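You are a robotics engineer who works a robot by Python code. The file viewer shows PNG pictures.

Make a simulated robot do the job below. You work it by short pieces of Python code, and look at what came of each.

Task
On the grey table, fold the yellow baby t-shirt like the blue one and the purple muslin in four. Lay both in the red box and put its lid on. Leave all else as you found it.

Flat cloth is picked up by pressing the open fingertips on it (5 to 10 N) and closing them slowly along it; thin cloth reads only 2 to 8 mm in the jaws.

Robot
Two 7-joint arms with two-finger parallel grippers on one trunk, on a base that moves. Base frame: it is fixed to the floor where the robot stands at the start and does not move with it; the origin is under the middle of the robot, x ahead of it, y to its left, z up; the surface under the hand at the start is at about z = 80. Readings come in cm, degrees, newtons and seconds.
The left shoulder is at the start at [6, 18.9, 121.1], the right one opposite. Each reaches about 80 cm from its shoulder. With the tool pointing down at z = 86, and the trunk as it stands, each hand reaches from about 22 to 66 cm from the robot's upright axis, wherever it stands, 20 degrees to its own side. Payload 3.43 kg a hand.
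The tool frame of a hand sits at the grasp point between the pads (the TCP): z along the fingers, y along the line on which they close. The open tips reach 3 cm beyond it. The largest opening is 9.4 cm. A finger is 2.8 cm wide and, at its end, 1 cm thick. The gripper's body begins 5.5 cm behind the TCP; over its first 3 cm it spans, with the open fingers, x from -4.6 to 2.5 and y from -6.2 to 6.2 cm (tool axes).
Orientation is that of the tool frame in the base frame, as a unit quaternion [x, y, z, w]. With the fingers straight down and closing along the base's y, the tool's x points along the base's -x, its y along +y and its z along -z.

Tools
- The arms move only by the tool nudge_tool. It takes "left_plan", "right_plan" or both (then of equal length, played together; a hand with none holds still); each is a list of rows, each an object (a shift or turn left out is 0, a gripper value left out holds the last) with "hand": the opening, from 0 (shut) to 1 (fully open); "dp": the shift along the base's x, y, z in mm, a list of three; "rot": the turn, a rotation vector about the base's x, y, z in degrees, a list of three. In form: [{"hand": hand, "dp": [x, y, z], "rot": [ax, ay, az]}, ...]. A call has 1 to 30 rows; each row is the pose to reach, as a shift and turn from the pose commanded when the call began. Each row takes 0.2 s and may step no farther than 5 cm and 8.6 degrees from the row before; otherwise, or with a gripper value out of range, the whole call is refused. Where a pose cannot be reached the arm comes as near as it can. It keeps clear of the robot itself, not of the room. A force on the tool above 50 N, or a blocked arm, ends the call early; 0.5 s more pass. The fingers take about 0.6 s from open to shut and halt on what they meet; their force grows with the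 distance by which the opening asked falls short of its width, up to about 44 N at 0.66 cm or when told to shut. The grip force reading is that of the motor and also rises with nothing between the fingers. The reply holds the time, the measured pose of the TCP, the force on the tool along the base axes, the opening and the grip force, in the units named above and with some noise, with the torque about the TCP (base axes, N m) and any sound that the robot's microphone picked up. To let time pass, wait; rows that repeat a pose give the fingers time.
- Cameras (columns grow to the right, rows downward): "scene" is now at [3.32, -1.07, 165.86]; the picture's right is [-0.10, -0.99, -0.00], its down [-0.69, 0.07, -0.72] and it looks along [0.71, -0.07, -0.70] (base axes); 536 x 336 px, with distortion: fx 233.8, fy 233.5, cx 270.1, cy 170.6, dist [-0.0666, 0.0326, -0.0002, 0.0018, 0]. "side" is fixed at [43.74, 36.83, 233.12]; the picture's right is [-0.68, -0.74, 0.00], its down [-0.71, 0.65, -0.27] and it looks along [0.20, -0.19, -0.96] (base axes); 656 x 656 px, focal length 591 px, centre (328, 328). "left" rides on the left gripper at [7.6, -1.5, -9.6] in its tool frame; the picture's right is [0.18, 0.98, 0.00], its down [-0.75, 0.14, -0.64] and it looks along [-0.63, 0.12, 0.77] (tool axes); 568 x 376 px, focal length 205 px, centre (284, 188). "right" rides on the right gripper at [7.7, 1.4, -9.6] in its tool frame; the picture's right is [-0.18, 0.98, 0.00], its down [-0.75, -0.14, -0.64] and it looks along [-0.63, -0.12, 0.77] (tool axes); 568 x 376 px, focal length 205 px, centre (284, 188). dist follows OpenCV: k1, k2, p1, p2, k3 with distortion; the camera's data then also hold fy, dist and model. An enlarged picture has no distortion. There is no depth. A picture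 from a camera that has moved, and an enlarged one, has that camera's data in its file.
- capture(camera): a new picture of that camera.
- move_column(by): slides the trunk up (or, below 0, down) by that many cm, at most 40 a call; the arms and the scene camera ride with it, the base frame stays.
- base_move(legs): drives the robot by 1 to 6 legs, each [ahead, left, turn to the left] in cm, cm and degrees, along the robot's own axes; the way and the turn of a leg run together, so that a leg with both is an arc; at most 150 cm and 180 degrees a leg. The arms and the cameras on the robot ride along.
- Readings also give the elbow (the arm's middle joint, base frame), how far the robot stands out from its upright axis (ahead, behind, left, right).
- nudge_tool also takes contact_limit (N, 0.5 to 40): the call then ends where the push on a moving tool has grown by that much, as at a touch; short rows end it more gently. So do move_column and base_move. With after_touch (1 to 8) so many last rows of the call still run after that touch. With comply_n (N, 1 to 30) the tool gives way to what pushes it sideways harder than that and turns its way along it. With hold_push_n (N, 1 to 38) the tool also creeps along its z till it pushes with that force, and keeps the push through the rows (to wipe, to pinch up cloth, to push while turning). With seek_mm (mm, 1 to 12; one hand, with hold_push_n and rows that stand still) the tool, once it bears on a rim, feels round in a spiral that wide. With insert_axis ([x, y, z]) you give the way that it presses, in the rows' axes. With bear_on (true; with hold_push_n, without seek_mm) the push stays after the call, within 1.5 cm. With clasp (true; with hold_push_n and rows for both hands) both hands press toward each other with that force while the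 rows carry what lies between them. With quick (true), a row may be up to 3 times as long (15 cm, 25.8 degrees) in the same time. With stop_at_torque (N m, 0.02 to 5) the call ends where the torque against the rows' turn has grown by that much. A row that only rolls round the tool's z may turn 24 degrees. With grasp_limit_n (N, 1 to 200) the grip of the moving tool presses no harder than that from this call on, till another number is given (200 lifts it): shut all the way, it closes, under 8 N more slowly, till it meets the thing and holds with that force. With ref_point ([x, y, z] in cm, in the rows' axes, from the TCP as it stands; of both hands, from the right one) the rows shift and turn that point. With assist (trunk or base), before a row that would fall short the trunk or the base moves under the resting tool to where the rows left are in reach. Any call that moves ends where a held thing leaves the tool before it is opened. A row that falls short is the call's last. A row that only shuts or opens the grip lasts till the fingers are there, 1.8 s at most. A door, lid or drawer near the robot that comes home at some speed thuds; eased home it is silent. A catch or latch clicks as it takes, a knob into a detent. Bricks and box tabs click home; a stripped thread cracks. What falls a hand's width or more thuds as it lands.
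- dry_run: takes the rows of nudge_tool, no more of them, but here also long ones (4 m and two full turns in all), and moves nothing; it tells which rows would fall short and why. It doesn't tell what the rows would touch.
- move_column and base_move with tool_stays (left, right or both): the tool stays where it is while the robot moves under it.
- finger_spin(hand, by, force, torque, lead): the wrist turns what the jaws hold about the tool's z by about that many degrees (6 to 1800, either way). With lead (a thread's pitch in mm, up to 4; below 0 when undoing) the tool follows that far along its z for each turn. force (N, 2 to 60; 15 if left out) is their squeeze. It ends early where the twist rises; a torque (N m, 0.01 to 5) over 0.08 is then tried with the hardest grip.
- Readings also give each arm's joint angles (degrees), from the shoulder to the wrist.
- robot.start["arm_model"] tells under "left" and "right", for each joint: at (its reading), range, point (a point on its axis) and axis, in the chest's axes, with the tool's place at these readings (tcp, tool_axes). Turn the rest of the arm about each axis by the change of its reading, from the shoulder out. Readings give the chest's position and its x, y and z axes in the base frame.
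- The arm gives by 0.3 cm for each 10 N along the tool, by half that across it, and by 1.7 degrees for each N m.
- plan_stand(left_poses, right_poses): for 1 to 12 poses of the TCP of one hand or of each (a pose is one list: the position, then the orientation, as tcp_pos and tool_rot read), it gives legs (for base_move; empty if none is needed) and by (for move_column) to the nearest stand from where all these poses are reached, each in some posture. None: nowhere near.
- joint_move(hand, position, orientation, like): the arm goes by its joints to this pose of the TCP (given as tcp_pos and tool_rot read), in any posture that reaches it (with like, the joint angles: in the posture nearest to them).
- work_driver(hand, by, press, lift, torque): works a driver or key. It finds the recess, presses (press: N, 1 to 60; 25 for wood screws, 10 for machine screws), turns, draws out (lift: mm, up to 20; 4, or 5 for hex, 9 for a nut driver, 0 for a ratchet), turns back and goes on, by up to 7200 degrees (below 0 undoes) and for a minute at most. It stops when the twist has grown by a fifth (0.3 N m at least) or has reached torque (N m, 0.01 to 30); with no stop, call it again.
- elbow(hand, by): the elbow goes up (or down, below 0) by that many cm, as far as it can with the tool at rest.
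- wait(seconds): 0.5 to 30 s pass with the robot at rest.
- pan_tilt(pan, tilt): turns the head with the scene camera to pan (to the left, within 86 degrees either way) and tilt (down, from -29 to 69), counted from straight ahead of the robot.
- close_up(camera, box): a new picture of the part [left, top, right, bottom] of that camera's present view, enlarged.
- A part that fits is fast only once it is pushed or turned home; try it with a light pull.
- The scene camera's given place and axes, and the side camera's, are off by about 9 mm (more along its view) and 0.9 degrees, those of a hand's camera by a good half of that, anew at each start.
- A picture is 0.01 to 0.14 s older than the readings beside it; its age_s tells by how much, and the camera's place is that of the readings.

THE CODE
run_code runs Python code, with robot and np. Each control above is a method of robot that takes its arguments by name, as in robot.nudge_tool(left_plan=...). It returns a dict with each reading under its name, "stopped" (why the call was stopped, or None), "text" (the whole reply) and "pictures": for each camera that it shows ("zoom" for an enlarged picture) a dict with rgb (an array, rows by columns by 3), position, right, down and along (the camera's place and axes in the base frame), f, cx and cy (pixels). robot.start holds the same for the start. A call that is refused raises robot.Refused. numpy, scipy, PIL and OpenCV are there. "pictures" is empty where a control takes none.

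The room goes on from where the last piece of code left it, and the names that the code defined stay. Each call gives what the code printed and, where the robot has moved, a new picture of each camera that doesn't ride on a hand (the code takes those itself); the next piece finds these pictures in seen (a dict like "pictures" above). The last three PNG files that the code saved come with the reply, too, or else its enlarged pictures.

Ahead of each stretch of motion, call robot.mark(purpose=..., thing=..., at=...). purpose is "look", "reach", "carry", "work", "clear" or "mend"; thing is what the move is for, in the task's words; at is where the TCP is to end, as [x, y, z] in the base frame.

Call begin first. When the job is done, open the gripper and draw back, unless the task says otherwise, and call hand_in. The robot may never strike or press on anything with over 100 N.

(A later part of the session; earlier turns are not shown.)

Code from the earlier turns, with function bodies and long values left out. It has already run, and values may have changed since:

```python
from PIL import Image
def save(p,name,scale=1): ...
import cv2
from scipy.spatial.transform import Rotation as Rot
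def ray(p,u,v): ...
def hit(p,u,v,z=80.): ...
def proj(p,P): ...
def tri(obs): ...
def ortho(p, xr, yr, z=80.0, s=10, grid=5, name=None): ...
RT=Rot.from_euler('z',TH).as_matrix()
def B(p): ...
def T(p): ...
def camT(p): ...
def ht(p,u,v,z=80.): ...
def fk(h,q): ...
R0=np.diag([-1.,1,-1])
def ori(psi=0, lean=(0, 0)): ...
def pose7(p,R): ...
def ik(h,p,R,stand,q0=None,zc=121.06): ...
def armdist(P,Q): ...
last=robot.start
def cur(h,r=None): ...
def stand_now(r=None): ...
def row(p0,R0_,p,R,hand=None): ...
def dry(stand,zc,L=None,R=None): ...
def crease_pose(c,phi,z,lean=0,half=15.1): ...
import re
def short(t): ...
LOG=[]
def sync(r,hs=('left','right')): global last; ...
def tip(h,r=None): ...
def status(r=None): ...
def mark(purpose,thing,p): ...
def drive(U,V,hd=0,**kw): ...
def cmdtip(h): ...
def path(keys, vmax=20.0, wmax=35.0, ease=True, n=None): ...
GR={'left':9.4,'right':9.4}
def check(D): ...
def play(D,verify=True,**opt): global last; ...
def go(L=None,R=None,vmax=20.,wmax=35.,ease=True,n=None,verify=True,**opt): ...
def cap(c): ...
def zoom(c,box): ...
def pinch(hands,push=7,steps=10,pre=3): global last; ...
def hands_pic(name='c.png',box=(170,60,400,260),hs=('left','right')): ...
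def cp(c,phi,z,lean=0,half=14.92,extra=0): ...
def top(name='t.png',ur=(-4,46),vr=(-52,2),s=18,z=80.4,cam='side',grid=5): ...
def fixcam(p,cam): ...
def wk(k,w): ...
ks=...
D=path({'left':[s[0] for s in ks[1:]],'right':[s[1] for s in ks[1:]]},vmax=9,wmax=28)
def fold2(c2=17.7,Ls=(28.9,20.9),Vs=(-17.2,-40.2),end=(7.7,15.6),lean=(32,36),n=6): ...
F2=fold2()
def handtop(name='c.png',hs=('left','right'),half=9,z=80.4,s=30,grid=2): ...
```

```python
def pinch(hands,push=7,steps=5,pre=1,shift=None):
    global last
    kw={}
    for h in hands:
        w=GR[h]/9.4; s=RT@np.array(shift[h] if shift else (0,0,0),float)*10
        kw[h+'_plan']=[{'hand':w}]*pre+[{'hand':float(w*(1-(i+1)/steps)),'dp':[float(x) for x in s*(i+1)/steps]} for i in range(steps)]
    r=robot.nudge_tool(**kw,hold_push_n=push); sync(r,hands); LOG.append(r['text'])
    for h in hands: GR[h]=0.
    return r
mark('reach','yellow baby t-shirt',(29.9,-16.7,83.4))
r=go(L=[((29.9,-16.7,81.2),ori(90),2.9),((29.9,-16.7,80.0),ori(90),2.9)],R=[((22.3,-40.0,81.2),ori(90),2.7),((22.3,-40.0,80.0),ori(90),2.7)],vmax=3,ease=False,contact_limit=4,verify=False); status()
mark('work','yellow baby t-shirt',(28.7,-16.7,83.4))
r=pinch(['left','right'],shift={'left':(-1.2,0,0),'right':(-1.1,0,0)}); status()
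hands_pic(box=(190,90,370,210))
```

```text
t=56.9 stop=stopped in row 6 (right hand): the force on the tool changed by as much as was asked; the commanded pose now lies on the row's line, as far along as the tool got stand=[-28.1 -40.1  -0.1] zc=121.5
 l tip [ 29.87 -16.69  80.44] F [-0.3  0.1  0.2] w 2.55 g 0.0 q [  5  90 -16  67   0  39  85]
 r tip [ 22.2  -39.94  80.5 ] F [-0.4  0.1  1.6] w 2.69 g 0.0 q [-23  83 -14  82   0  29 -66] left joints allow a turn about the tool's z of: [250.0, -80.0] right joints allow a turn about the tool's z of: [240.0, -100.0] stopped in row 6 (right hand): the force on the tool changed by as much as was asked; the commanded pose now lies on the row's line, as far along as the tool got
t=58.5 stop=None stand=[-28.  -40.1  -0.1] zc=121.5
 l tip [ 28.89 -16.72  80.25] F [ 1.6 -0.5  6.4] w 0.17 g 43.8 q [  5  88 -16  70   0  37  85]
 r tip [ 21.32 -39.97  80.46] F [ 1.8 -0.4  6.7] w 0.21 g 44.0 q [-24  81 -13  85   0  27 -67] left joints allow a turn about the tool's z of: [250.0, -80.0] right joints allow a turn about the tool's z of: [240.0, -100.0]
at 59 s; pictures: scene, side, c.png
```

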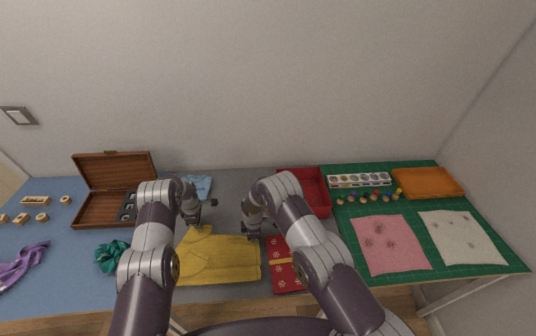

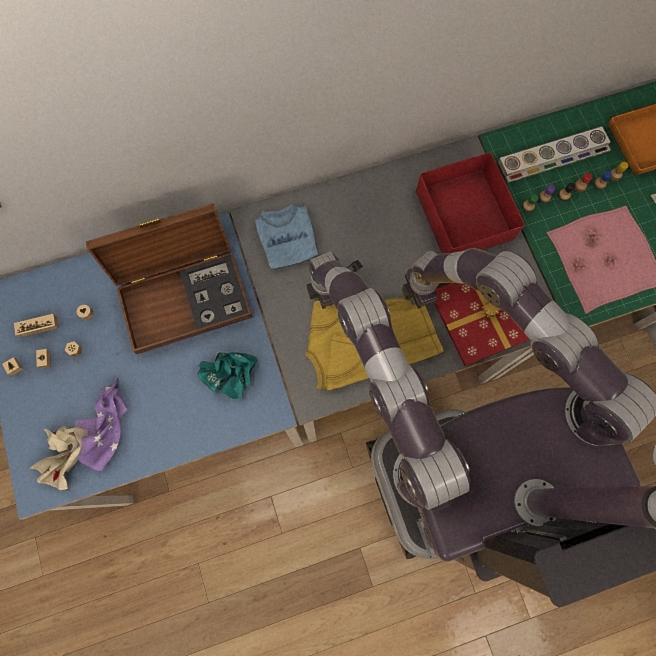

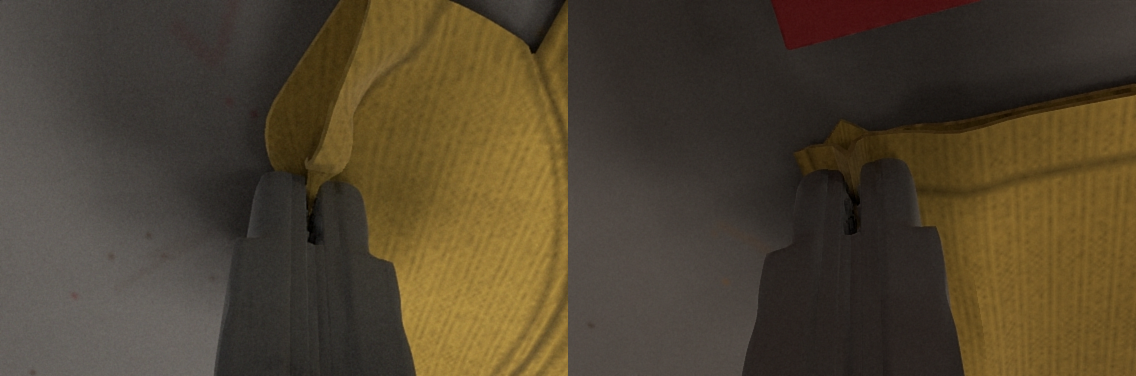

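```python
F2=fold2(Ls=(28.85,21.25),Vs=(-16.7,-40.0),end=(9.4,15.9),lean=(34,42),n=8)
F2[0][-1]=((9.4,-16.7,82.7),F2[0][-1][1],0); F2[1][-1]=((15.9,-40,82.3),F2[1][-1][1],0)
mark('work','yellow baby t-shirt',(7.7,-16.5,85))
r=go(L=F2[0],R=F2[1],vmax=9,wmax=20); status()
top(); hands_pic(box=(150,40,430,225)); save(zoom('scene',(155,205,285,295)),'a.png',2)
```

```text
t=62.6 stop=None stand=[-28.1 -40.1  -0.1] zc=121.2
 l tip [  9.21 -16.67  82.34] F [-0.  -0.4  0. ] w 0.17 g 43.5 q [ 18  13  93  79 158  38 -86]
 r tip [ 15.76 -40.01  82.  ] F [-0.1  0.1 -0.1] w 0.21 g 44.4 q [ -42   53   40   91 -135   44   89] left joints allow a turn about the tool's z of: [80.0, -260.0] right joints allow a turn about the tool's z of: [110.0, -260.0]
at 66 s; pictures: scene, side, t.png, c.png, a.png
```

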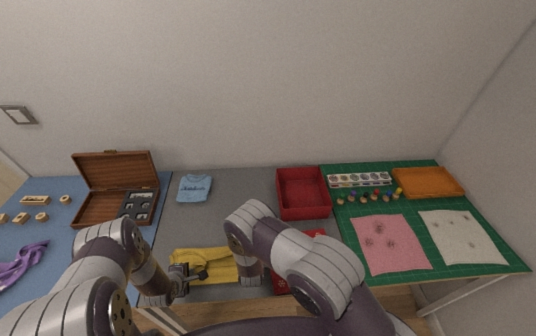

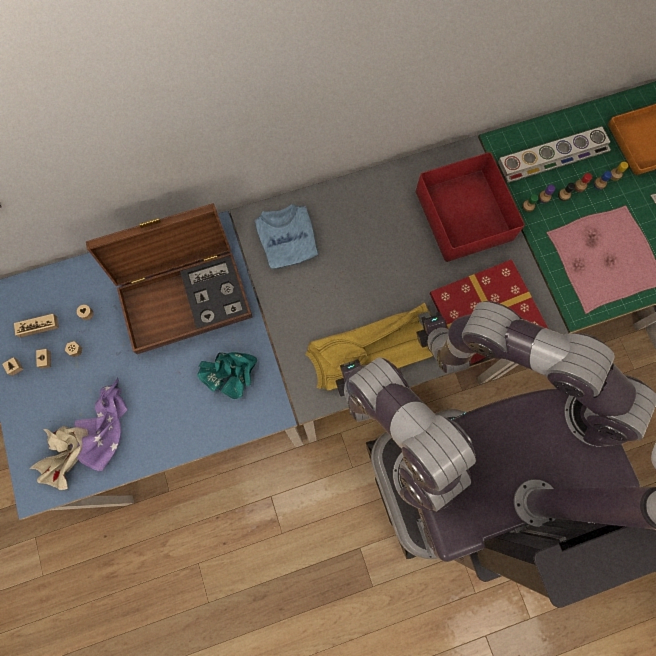

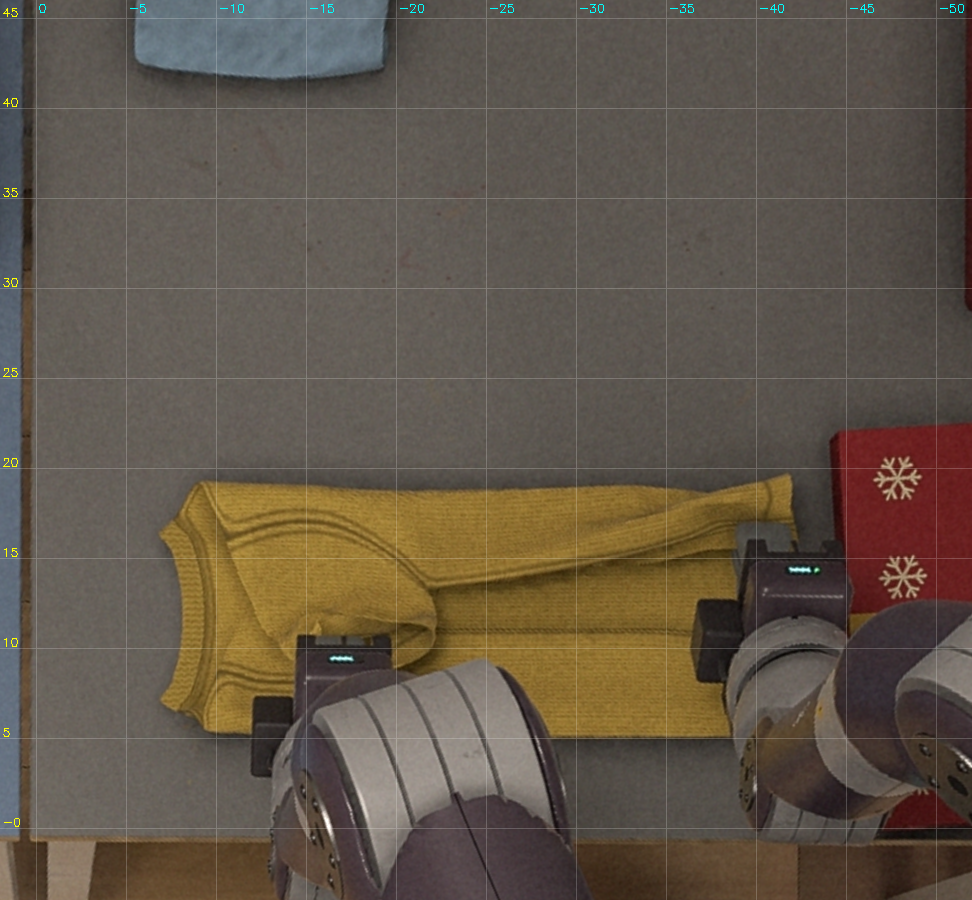

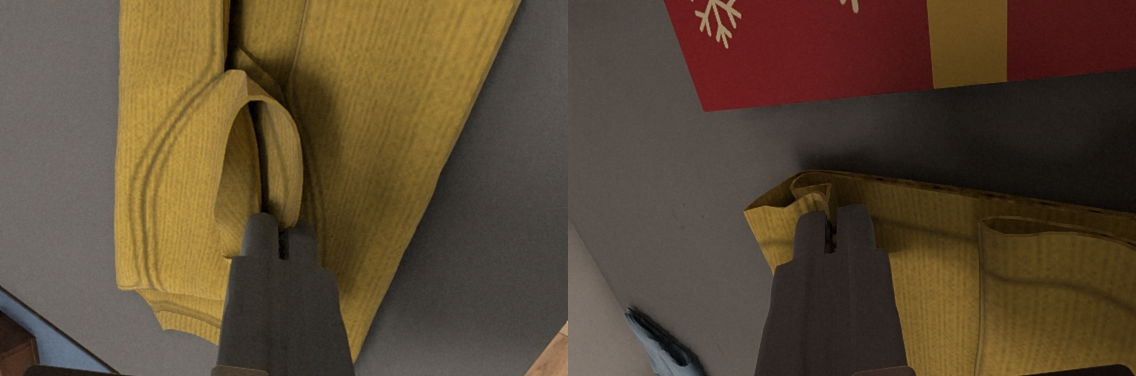

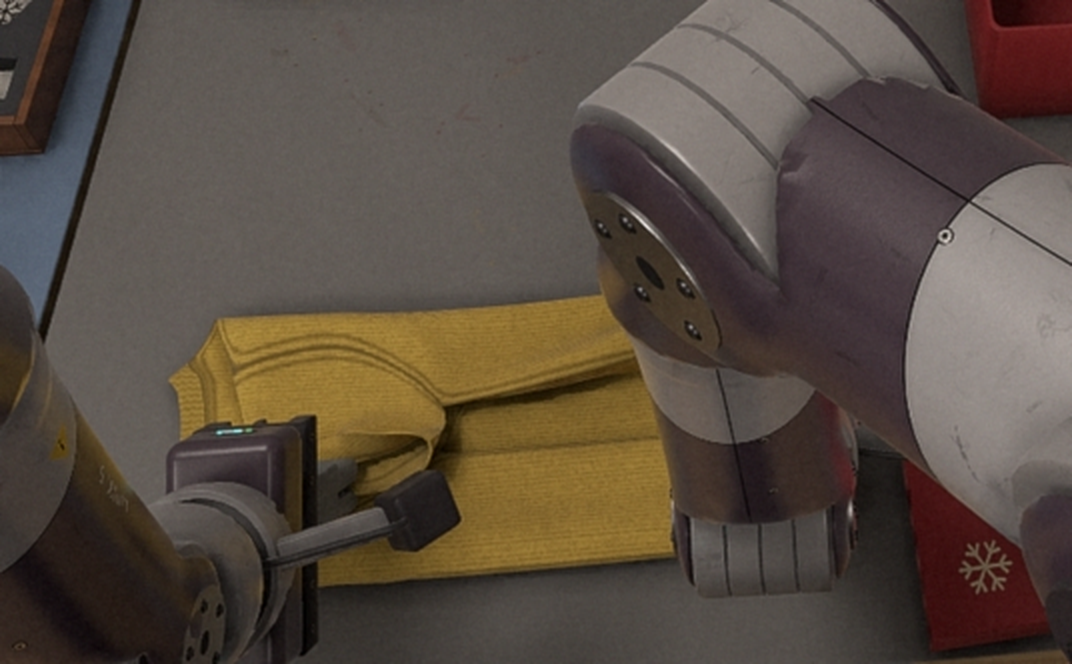

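```python
for t in LOG[-4:-1]:
    print([l for l in t.split('\n') if not re.match(r'(left_|right_(tool|grip|grasp|joint)|trunk travel|robot x|stands out|chest |head pan)',l)])
q=top('t.png',ur=(-8,64),vr=(-82,-30),s=13,z=83)
save(zoom('right',(200,90,350,190)),'a.png',1.5)
save(cap('right'),'r.png',2)
```

```text
['time_s: 55.0', 'right_tcp_pos: [65.99, -15.22, 85.95]', 'right_force: [-0.1, 0.1, 0.1]', 'right_moment: [-0.03, -0.02, 0.0]', 'right_elbow: [49.19, -15.03, 128.4]', "left joints allow a turn about the tool's z of: [250.0, -80.0]", "right joints allow a turn about the tool's z of: [240.0, -100.0]"]
['time_s: 56.9', 'right_tcp_pos: [66.13, -15.17, 83.5]', 'right_force: [-0.3, 0.2, 1.6]', 'right_moment: [-0.02, 0.01, 0.0]', 'right_elbow: [49.6, -15.0, 126.09]', "left joints allow a turn about the tool's z of: [250.0, -80.0]", "right joints allow a turn about the tool's z of: [240.0, -100.0]", "stopped in row 6 (right hand): the force on the tool changed by as much as was asked; the commanded pose now lies on the row's line, as far along as the tool got"]
['time_s: 58.5', 'right_tcp_pos: [65.29, -14.85, 83.46]', 'right_force: [1.5, -1.1, 6.7]', 'right_moment: [-0.01, -0.03, -0.01]', 'right_elbow: [49.51, -14.79, 126.61]', "left joints allow a turn about the tool's z of: [250.0, -80.0]", "right joints allow a turn about the tool's z of: [240.0, -100.0]"]
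at 66 s; pictures: t.png, a.png, r.png
```

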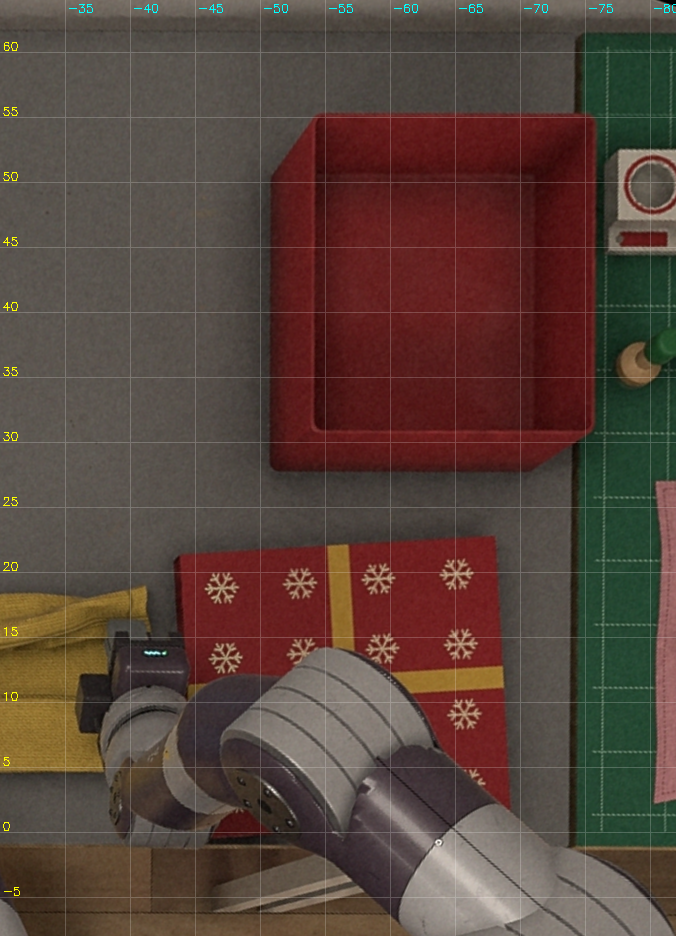

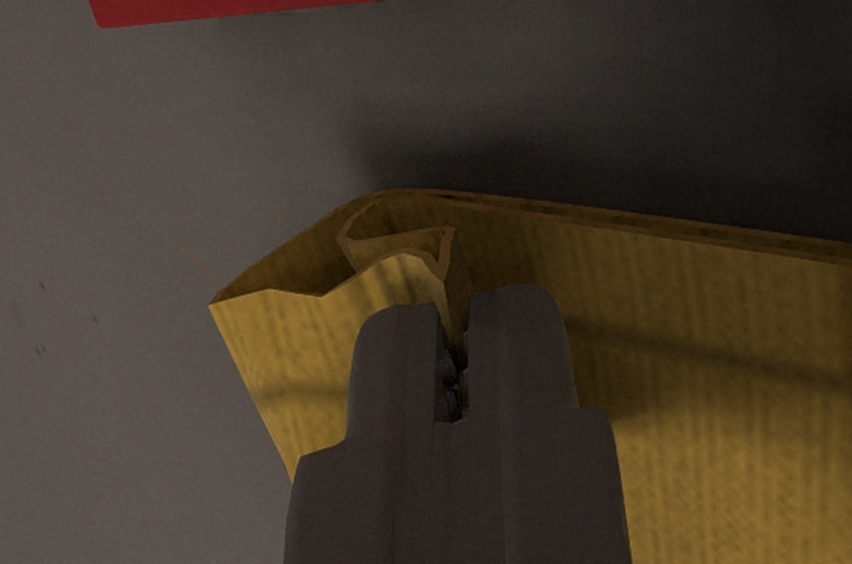

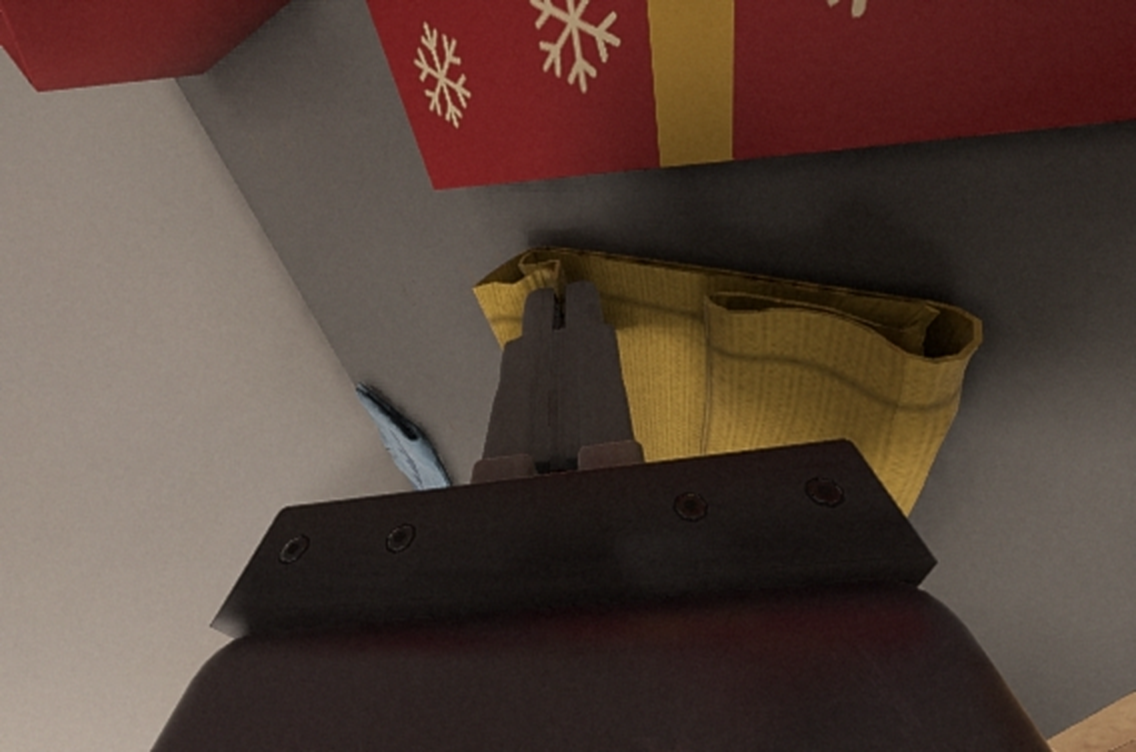

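```python
def section(p,axis,val,ar,zr,s=40,name='c.png',grid=1):
    a=np.arange(ar[0],ar[1],1/s); z=np.arange(zr[1],zr[0],-1/s); Zz,A=np.meshgrid(z,a,indexing='ij'); C=np.full_like(A,val)
    P=np.stack([A,C,Zz],-1) if axis=='V' else np.stack([C,A,Zz],-1)
    uv=proj(p,P).astype(np.float32); im=cv2.remap(np.asarray(p['rgb']).astype(np.uint8),uv[...,0],uv[...,1],cv2.INTER_CUBIC); ov=im.copy()
    for x in np.arange(np.ceil(ar[0]),ar[1],grid): c=int((x-ar[0])*s); cv2.line(ov,(c,0),(c,im.shape[0]),(255,255,255),1); cv2.putText(im,'%g'%x,(c+2,12),0,.4,(0,255,255),1)
    for x in np.arange(np.ceil(zr[0]),zr[1],grid): c=int((zr[1]-x)*s); cv2.line(ov,(0,c),(im.shape[1],c),(255,255,255),1); cv2.putText(im,'%g'%x,(2,c-2),0,.4,(0,255,255),1)
    Image.fromarray(cv2.addWeighted(im,.85,ov,.15,0)).save(name)
p=camT(zoom('right',(220,80,510,230)))
section(p,'V',-41.75,(3,26),(78,87),s=48)
save(zoom('side',(385,290,445,350)),'a.png',1.2)
```

```text
at 66 s; pictures: c.png, a.png
```

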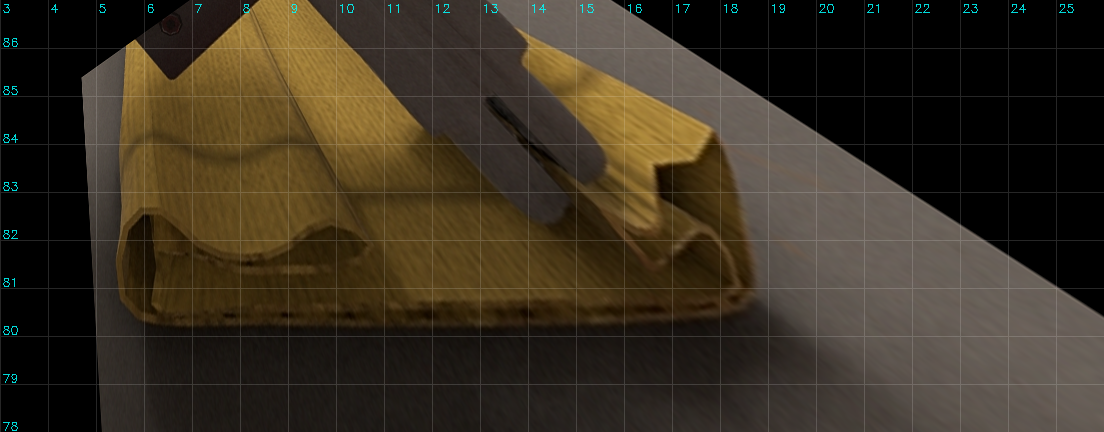

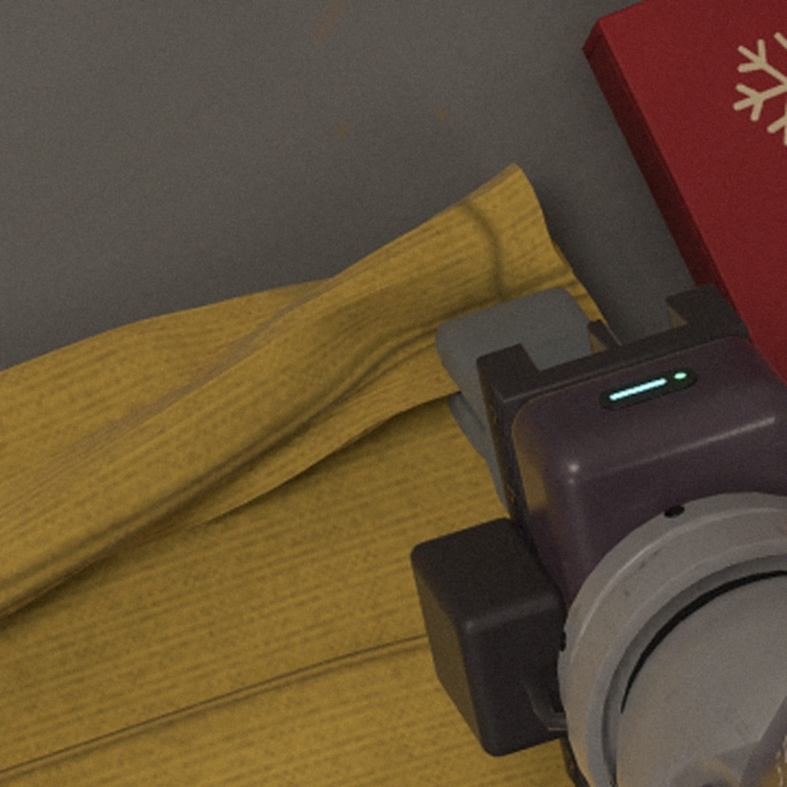

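```python
RL=ori(90,(-34,4)); RR_=ori(90,(-42,4))
mark('work','yellow baby t-shirt',(6.5,-16.5,85.5))
r=go(L=[((8.2,-16.7,83.0),RL,0)],R=[((13.9,-40,82.7),RR_,0)],n=3)
mark('clear','yellow baby t-shirt',(8,-15,96))
r=go(L=[((7.6,-16.7,83.5),RL,2.2)],R=[((13.3,-40,83.3),RR_,2.2)],n=3,ease=False)
r=go(L=[((5.5,-16.7,85.5),ori(90,(-28,4)),2.6),((8,-15,93),ori(90,(-10,4)),2.8)],R=[((11,-40,85.2),ori(90,(-36,4)),2.6),((11,-39,93),ori(90,(-10,2)),2.8)],vmax=10,wmax=28); status()
top(); save(zoom('scene',(155,205,285,295)),'a.png',2); save(cap('right'),'r.png',2)
```

```text
t=71.5 stop=None stand=[-28.1 -40.1  -0.1] zc=121.7
 l tip [  7.67 -14.97  92.67] F [-0.2 -0.4 -0.2] w 2.87 g 0.1 q [ 16  24  30 121 124   8 -50]
 r tip [ 10.84 -39.01  92.75] F [-0.2 -0.3 -0.1] w 2.62 g 0.1 q [-36  52 -12 125 -44  11 -11] left joints allow a turn about the tool's z of: [230.0, -240.0] right joints allow a turn about the tool's z of: [190.0, -160.0]
at 71 s; pictures: scene, side, t.png, a.png, r.png
```

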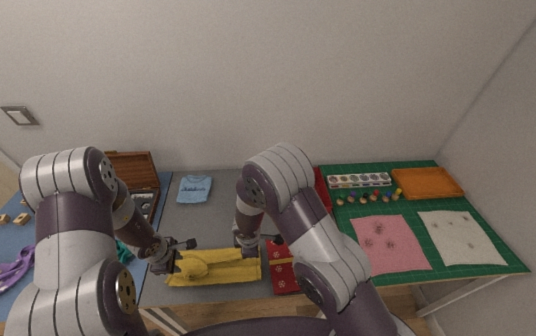

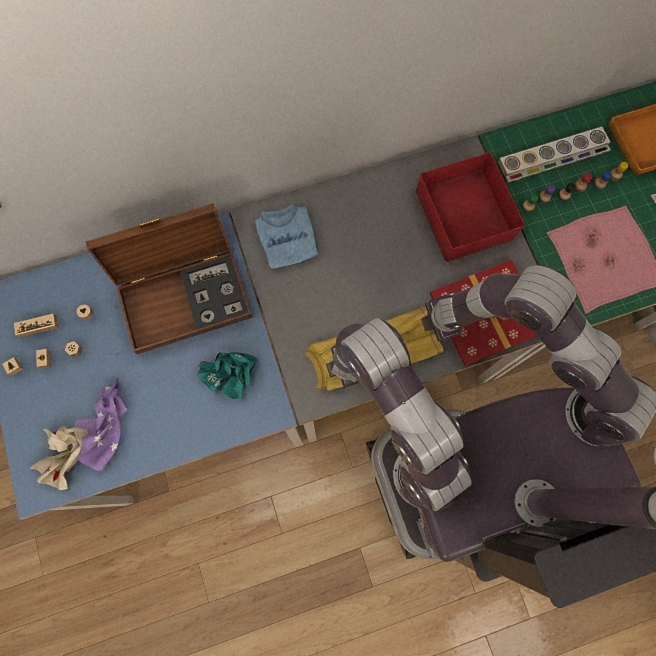

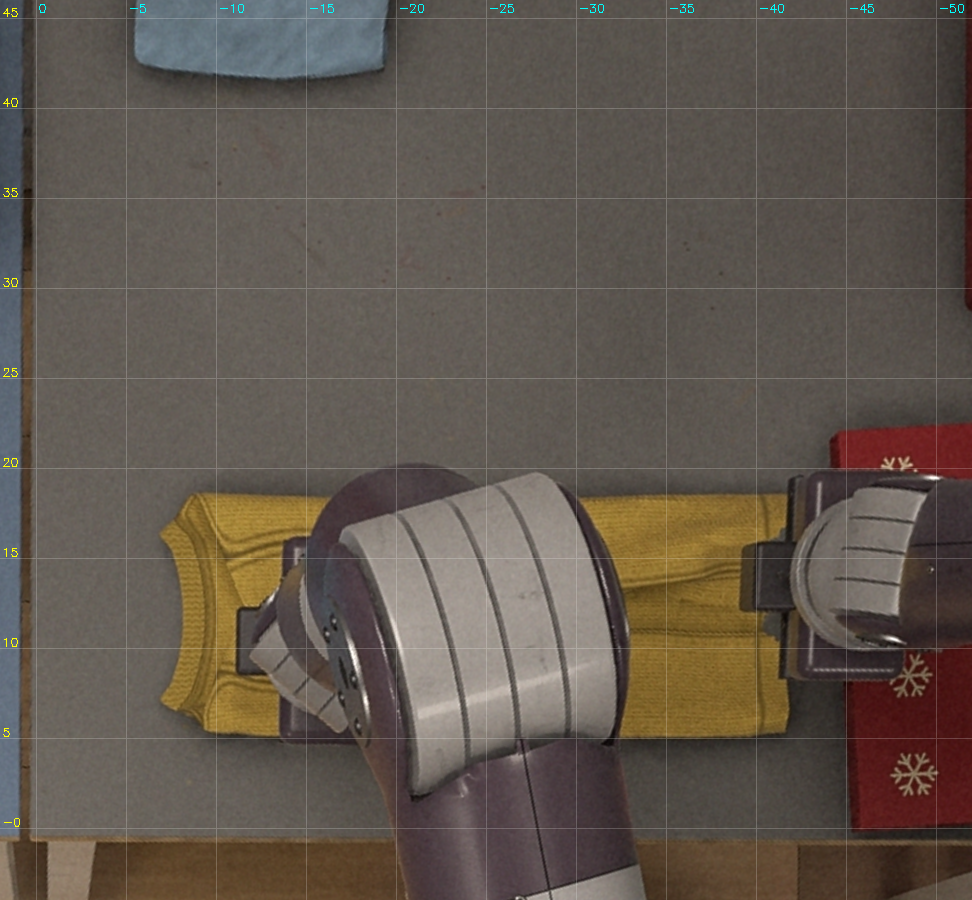

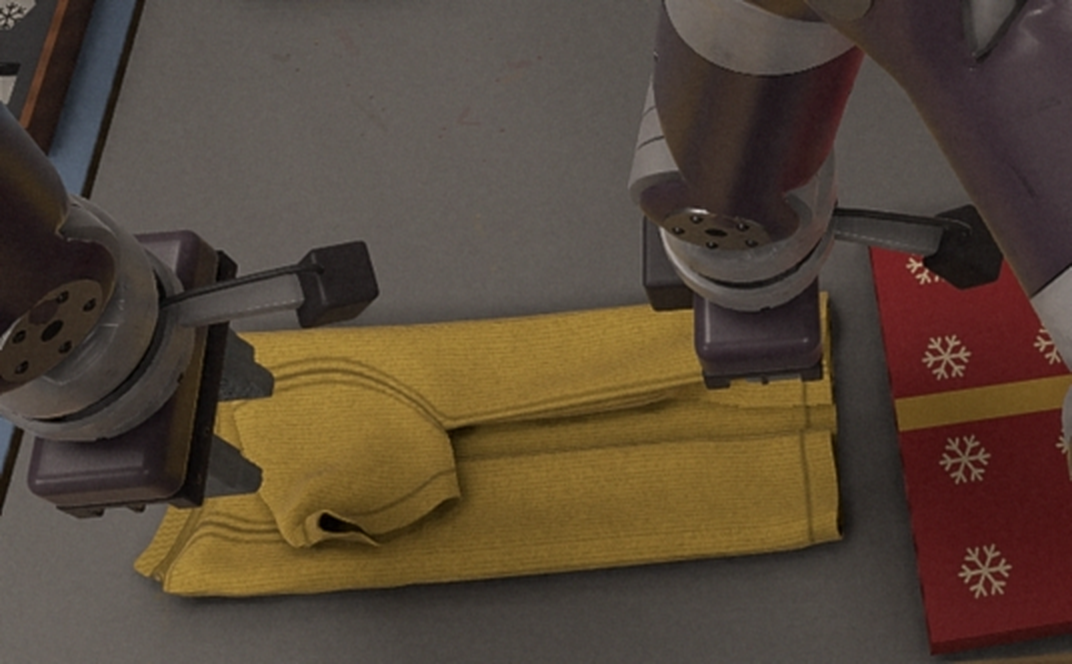

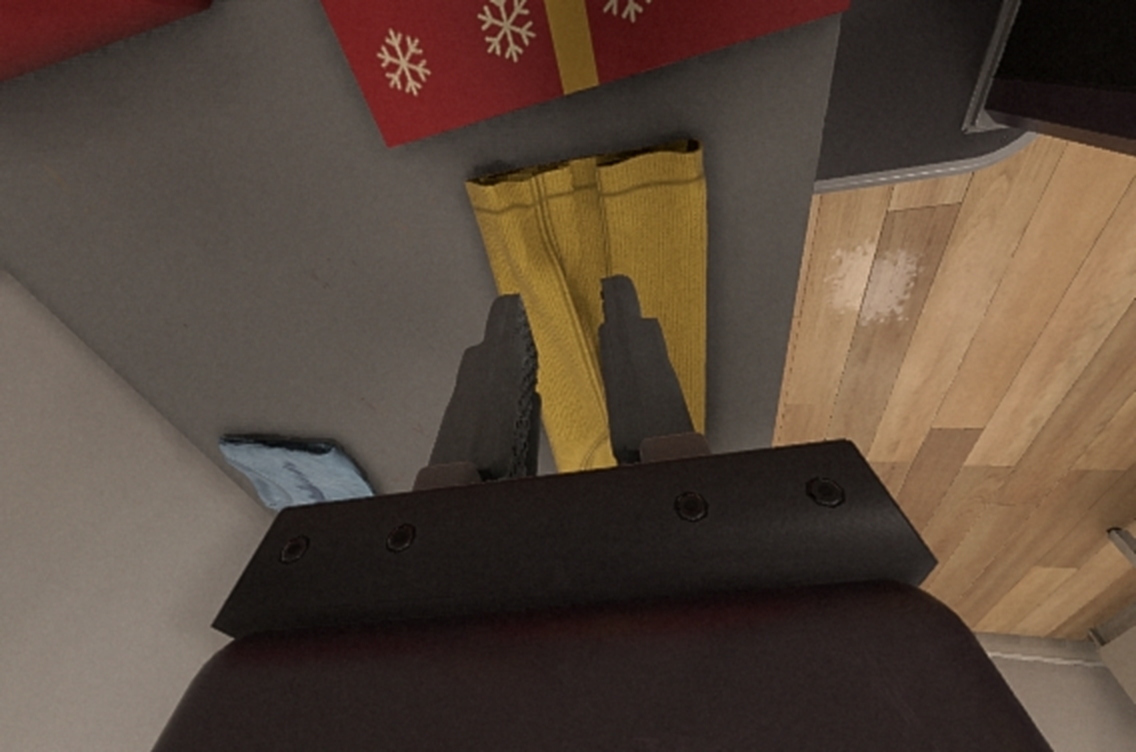

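```python
Lc=cap('left'); save(Lc,'l.png',2)
Za=zoom('left',(200,30,380,150)); save(Za,'a.png',1.5)
Zb=zoom('scene',(175,248,220,284)); save(Zb,'b.png',1.5)
```

```text
at 71 s; pictures: l.png, a.png, b.png
```

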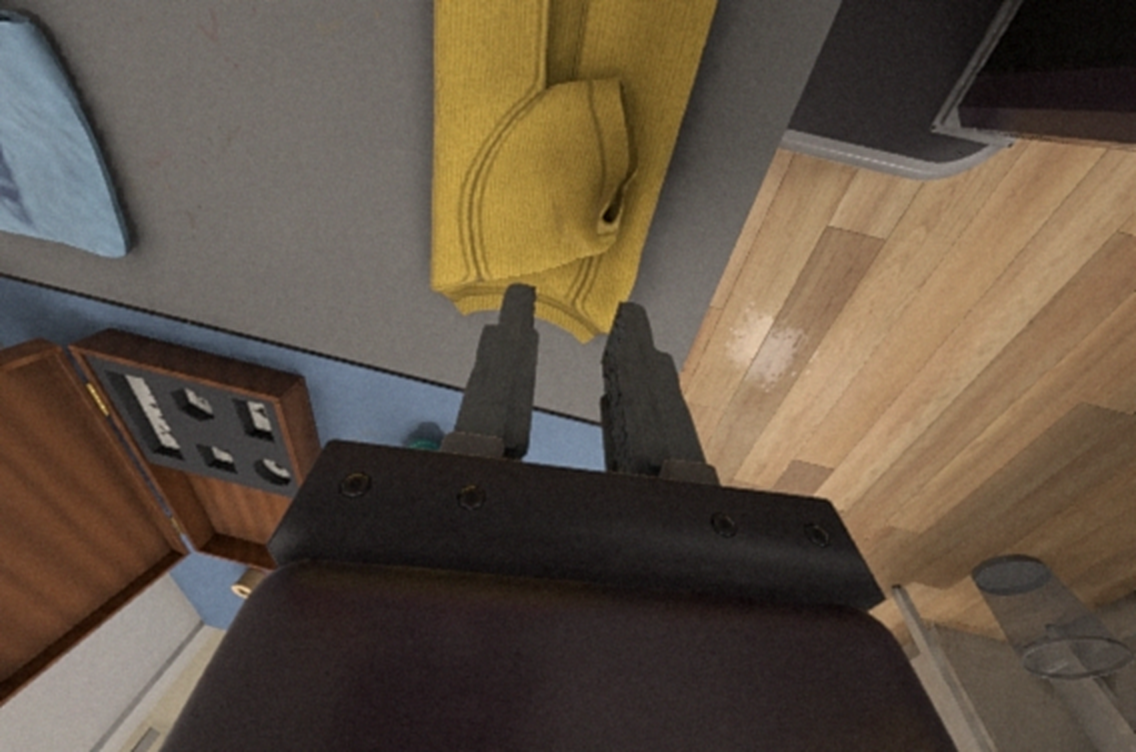

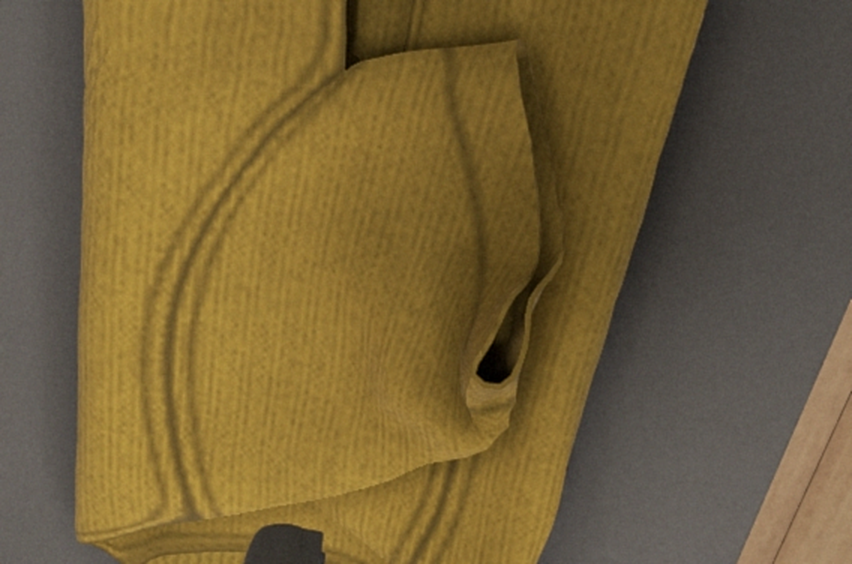

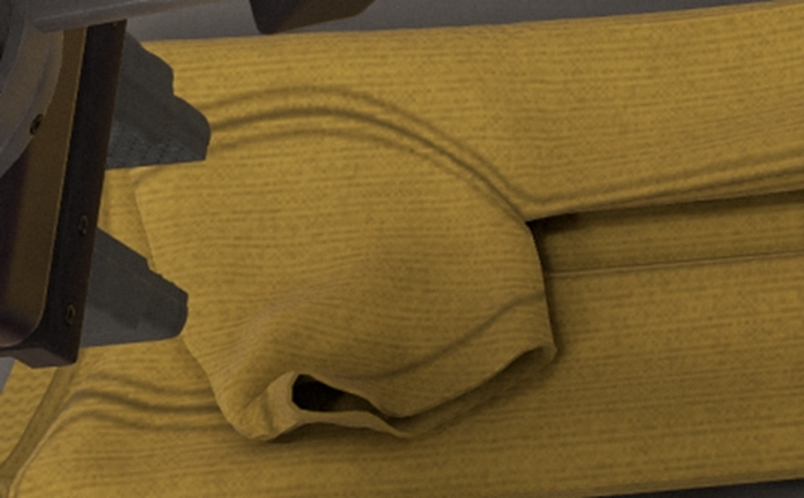

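```python
def ori2(psi,lu,lv):
    # lean about V first (lu: wrist toward +U), then about U (lv: wrist toward +V)
    return Rot.from_euler('x',-lv,degrees=True).as_matrix()@Rot.from_euler('y',lu,degrees=True).as_matrix()@Rot.from_euler('z',psi,degrees=True).as_matrix()@R0
def tc(S): return [(np.array(s[0],float)-3*s[1][:,2],s[1])+tuple(s[2:]) for s in S]
prof=[(-8,84,0),(-8,80.4,0),(-9.5,86,-4),(-11,92,-8),(-13,96,-12),(-19,93,-20),(-25,87,-27),(-29,83,-32)]
def ramp(h,S,n=3):
    return S
res=[]
for st in((-28,-20,0),(-31,-20,0),(-28,-25,0),(-33,-15,-15)):
  for psiF,luF,luN in((0,0,-35),(0,8,-28),(180,0,-15),(180,8,-10),(160,5,-15)):
    L=[((12,-8,95),ori2((90+psiF)/2,0,0),.3),((16.3,-8,90),ori2(psiF,luF,0))]+[((16.3,v,z),ori2(psiF,luF,lv)) for v,z,lv in prof]
    R=[((8,-25,95),ori2(45,luN/2,0),.3),((6,-12,89),ori2(0,luN,0))]+[((7.5,v,z),ori2(0,luN,lv)) for v,z,lv in prof]
    print(st,psiF,luF,luN,short(dry(st,121.7,tc(L),tc(R))))
```

```text
(-28, -20, 0) 0 0 -35 l 9, 10 joint 6 at its end  | r 8, 9, 10 joint 2, 3, 7 at its end 
(-28, -20, 0) 0 8 -28 l 8, 9, 10 joint 6 at its end  | r 8, 9, 10 joint 2, 7 at its end 
(-28, -20, 0) 180 0 -15 l 2, 3, 4, 5, 6, 7, 8, 9, 10 joint 7 at its end 
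(-28, -20, 0) 180 8 -10 l 2, 3, 4, 5, 6, 7, 8, 9, 10 joint 7 at its end 
(-28, -20, 0) 160 5 -15 l 5, 6, 7, 8, 9, 10 joint 7 at its end 
(-31, -20, 0) 0 0 -35 l 9, 10 joint 6 at its end  | r 8, 9, 10 joint 2, 3, 7 at its end 
(-31, -20, 0) 0 8 -28 l 4, 8, 9, 10 the arm would meet the other arm | r 8, 9, 10 joint 2, 3, 7 at its end 
(-31, -20, 0) 180 0 -15 l 2, 3, 4, 5, 6, 7, 8, 9, 10 joint 7 at its end 
(-31, -20, 0) 180 8 -10 l 2, 3, 4, 5, 6, 7, 8, 9, 10 joint 7 at its end 
(-31, -20, 0) 160 5 -15 l 3, 4, 5, 6, 7, 8, 9, 10 the arm would meet the other arm
(-28, -25, 0) 0 0 -35 l 10 the arm would meet the other arm | r 8, 9, 10 joint 3, 7 at its end 
(-28, -25, 0) 0 8 -28 l 9, 10 joint 6 at its end  | r 8, 9, 10 joint 3, 7 at its end 
(-28, -25, 0) 180 0 -15 l 2, 3, 4, 5, 6, 7, 8, 9, 10 joint 3, 7 at its end 
(-28, -25, 0) 180 8 -10 l 2, 3, 4, 5, 6, 7, 8, 9, 10 joint 7 at its end 
(-28, -25, 0) 160 5 -15 l 4, 5, 6, 7, 8, 9, 10 the arm would meet the other arm
(-33, -15, -15) 0 0 -35 l 9, 10 joint 6 at its end  | r 8, 9, 10 joint 3, 7 at its end 
(-33, -15, -15) 0 8 -28 l 8, 9, 10 joint 6 at its end 
(-33, -15, -15) 180 0 -15 l 2, 3, 4, 5, 6, 7, 8, 9, 10 joint 7 at its end 
(-33, -15, -15) 180 8 -10 l 2, 3, 4, 5, 6, 7, 8, 9, 10 joint 7 at its end 
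(-33, -15, -15) 160 5 -15 l 5, 6, 7, 8, 9, 10 joint 7 at its end
at 71 s; pictures: scene, side
```

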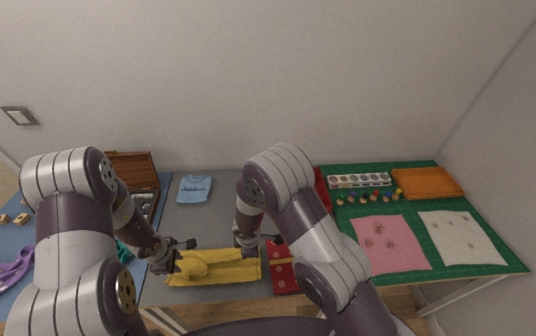

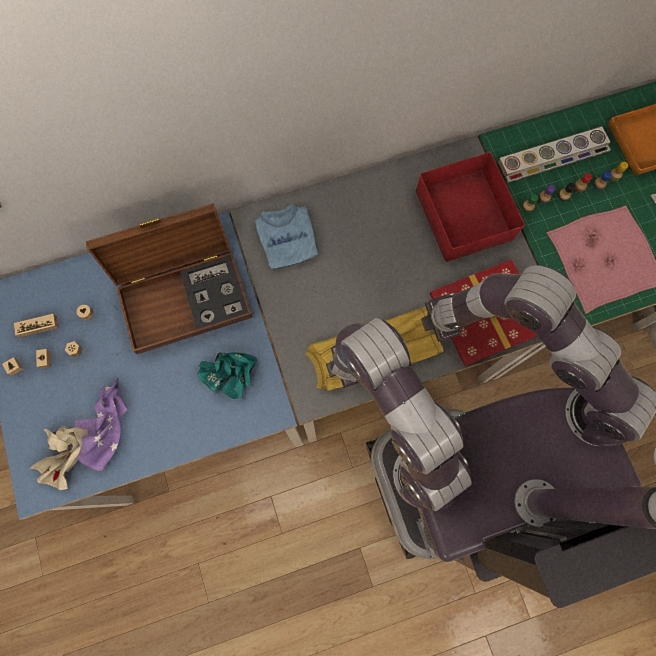

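```python
import time, itertools
def fold3_seq(far,psiF,luF,luN,v0,lvE,psiN=0):
    vc=v0; prof=[(-8,84,0),(-8,80.4,0),(-8+(vc+8)*.35,86,.1*lvE),(-8+(vc+8)*.7,92,.25*lvE),(vc,96.5,.4*lvE),(vc-6,93,.6*lvE),(vc-12,87,.85*lvE),(vc-16.5,83,lvE)]
    F=[((16.3,v,z),ori2(psiF,luF,lv)) for v,z,lv in prof]; N=[((7.5,v,z),ori2(psiN,luN,lv)) for v,z,lv in prof]
    if far=='left':
        L=[((20,0,97),ori2(60,8,10),.3),((18,-5,94),ori2((60+psiF)/2,0,0),.3),((16.3,-8,90),ori2(psiF,luF,0))]+F
        R=[((12,-35,95),ori2(60,0,0),.3),((8,-25,93),ori2(30,luN/2,0),.3),((6,-12,89),ori2(psiN,luN,0))]+N
    else:
        L=[((14,0,97),ori2(60,5,10),.3),((6,-2,94),ori2(30,luN/2,0),.3),((6,-6,89),ori2(psiN,luN,0))]+N
        R=[((18,-35,95),ori2((180+psiF)/3,0,0),.3),((18,-22,93),ori2((90+2*psiF)/3,0,0),.3),((16.3,-10,89),ori2(psiF,luF,0))]+F
    return L,R
t0=time.time(); good=[]
for far,sts,opts in(('left',[(-27,-22,0),(-31,-18,-12),(-35,-14,-25),(-30,-24,-20)],[(0,0,-35),(0,0,-28),(-175,0,-15),(-175,-5,-22),(-150,0,-18)]),
                    ('right',[(-28,-28,0),(-30,-34,15),(-33,-40,30),(-30,-30,25)],[(0,0,-35),(0,0,-28),(175,0,-15),(175,5,-10),(150,0,-18)])):
  for st in sts:
    for o in opts:
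        L,R=fold3_seq(far,*o,-11,-24)
        s=short(dry(st,121.7,tc(L),tc(R))); print(far,st,o,s)
print(time.time()-t0)
```

```text
left (-27, -22, 0) (0, 0, -35) l 11 the arm would meet the other arm | r 3, 9, 10, 11 the arm would meet the robot's body
left (-27, -22, 0) (0, 0, -28) l 11 the arm would meet the other arm | r 10, 11 joint 2, 3, 7 at its end 
left (-27, -22, 0) (-175, 0, -15) l 3, 4, 5, 6, 7, 8, 9, 10, 11 joint 7 at its end 
left (-27, -22, 0) (-175, -5, -22) l 3, 4, 11 joint 7 at its end  | r 10, 11 joint 2, 3 at its end 
left (-27, -22, 0) (-150, 0, -18) l 3, 4, 5, 6, 7, 8, 9, 10, 11 joint 3, 7 at its end 
left (-31, -18, -12) (0, 0, -35) l 11 joint 6 at its end  | r 9, 10, 11 joint 3, 7 at its end 
left (-31, -18, -12) (0, 0, -28) l 11 joint 6 at its end  | r 10, 11 joint 3, 7 at its end 
left (-31, -18, -12) (-175, 0, -15) l 3, 4, 5, 6, 7, 8, 9, 10, 11 joint 7 at its end 
left (-31, -18, -12) (-175, -5, -22) l 3, 4, 5, 6, 7, 8, 9, 10, 11 joint 7 at its end 
left (-31, -18, -12) (-150, 0, -18) l 3, 4, 5, 6, 7, 8, 9, 10, 11 joint 3, 7 at its end 
left (-35, -14, -25) (0, 0, -35) l 11 joint 3, 6 at its end  | r 10, 11 joint 3, 7 at its end 
left (-35, -14, -25) (0, 0, -28) l 11 joint 3, 6 at its end 
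left (-35, -14, -25) (-175, 0, -15) l 3, 4, 5, 6, 7, 8, 9, 10, 11 joint 7 at its end 
left (-35, -14, -25) (-175, -5, -22) l 3, 4, 5, 6, 7, 8, 9, 10, 11 joint 3, 7 at its end 
left (-35, -14, -25) (-150, 0, -18) l 3, 4, 5, 6, 7, 8, 9, 10, 11 joint 7 at its end 
left (-30, -24, -20) (0, 0, -35) r 3, 4, 5, 6, 7, 8, 10, 11 the arm would meet the robot's body
left (-30, -24, -20) (0, 0, -28) r 3, 4, 5, 6, 8, 10, 11 the arm would meet the other arm
left (-30, -24, -20) (-175, 0, -15) l 3, 4, 6, 7, 8, 9, 10, 11 joint 7 at its end 
left (-30, -24, -20) (-175, -5, -22) r 5 the arm would meet the robot's body
left (-30, -24, -20) (-150, 0, -18) l 3, 4, 6 joint 7 at its end 
right (-28, -28, 0) (0, 0, -35) l 3, 4, 5, 6, 7, 8, 9, 10, 11 joint 2, 5 at its end 
right (-28, -28, 0) (0, 0, -28) l 3, 4, 5, 6, 7, 8, 9, 10, 11 joint 2, 3, 5, 7 at its end 
right (-28, -28, 0) (175, 0, -15) l 4, 5, 6, 7, 11 joint 3 at its end  | r 11 joint 3, 7 at its end 
right (-28, -28, 0) (175, 5, -10) l 10, 11 the arm would meet the other arm | r 4, 5, 11 joint 6 at its end 
right (-28, -28, 0) (150, 0, -18) l 3, 4, 5, 6, 7, 8, 9, 10, 11 joint 2 at its end 
right (-30, -34, 15) (0, 0, -35) l 5, 6, 7, 8, 9, 10, 11 joint 3, 7 at its end 
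right (-30, -34, 15) (0, 0, -28) l 6, 7, 8, 9, 10, 11 joint 3, 7 at its end 
right (-30, -34, 15) (175, 0, -15) l 11 the arm would meet the other arm | r 11 joint 3, 7 at its end 
right (-30, -34, 15) (175, 5, -10) r 3, 4, 5, 6, 11 joint 6 at its end 
right (-30, -34, 15) (150, 0, -18) every row is in reach
right (-33, -40, 30) (0, 0, -35) l 1, 2, 9 joint 6 at its end  | r 4, 5 joint 6 at its end 
right (-33, -40, 30) (0, 0, -28) l 1, 2 joint 6 at its end  | r 4, 5 joint 6 at its end 
right (-33, -40, 30) (175, 0, -15) l 1, 2 joint 6 at its end  | r 4, 5, 11 joint 6 at its end 
right (-33, -40, 30) (175, 5, -10) l 1, 2 joint 6 at its end  | r 3, 4, 5, 6, 11 joint 6 at its end 
right (-33, -40, 30) (150, 0, -18) l 1, 2 joint 6 at its end  | r 4, 5 joint 6 at its end 
right (-30, -30, 25) (0, 0, -35) l 3, 4, 5, 6, 7, 8, 9, 10, 11 joint 3 at its end 
right (-30, -30, 25) (0, 0, -28) l 3, 6, 7, 8, 9, 10, 11 joint 3 at its end 
right (-30, -30, 25) (175, 0, -15) l 10 the arm would meet the other arm | r 10, 11 joint 3, 7 at its end 
right (-30, -30, 25) (175, 5, -10) l 10 the arm would meet the other arm | r 10, 11 joint 3, 7 at its end 
right (-30, -30, 25) (150, 0, -18) l 11 the arm would meet the other arm | r 11 joint 3, 7 at its end 
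41.912837505340576
at 71 s; pictures: scene, side
```

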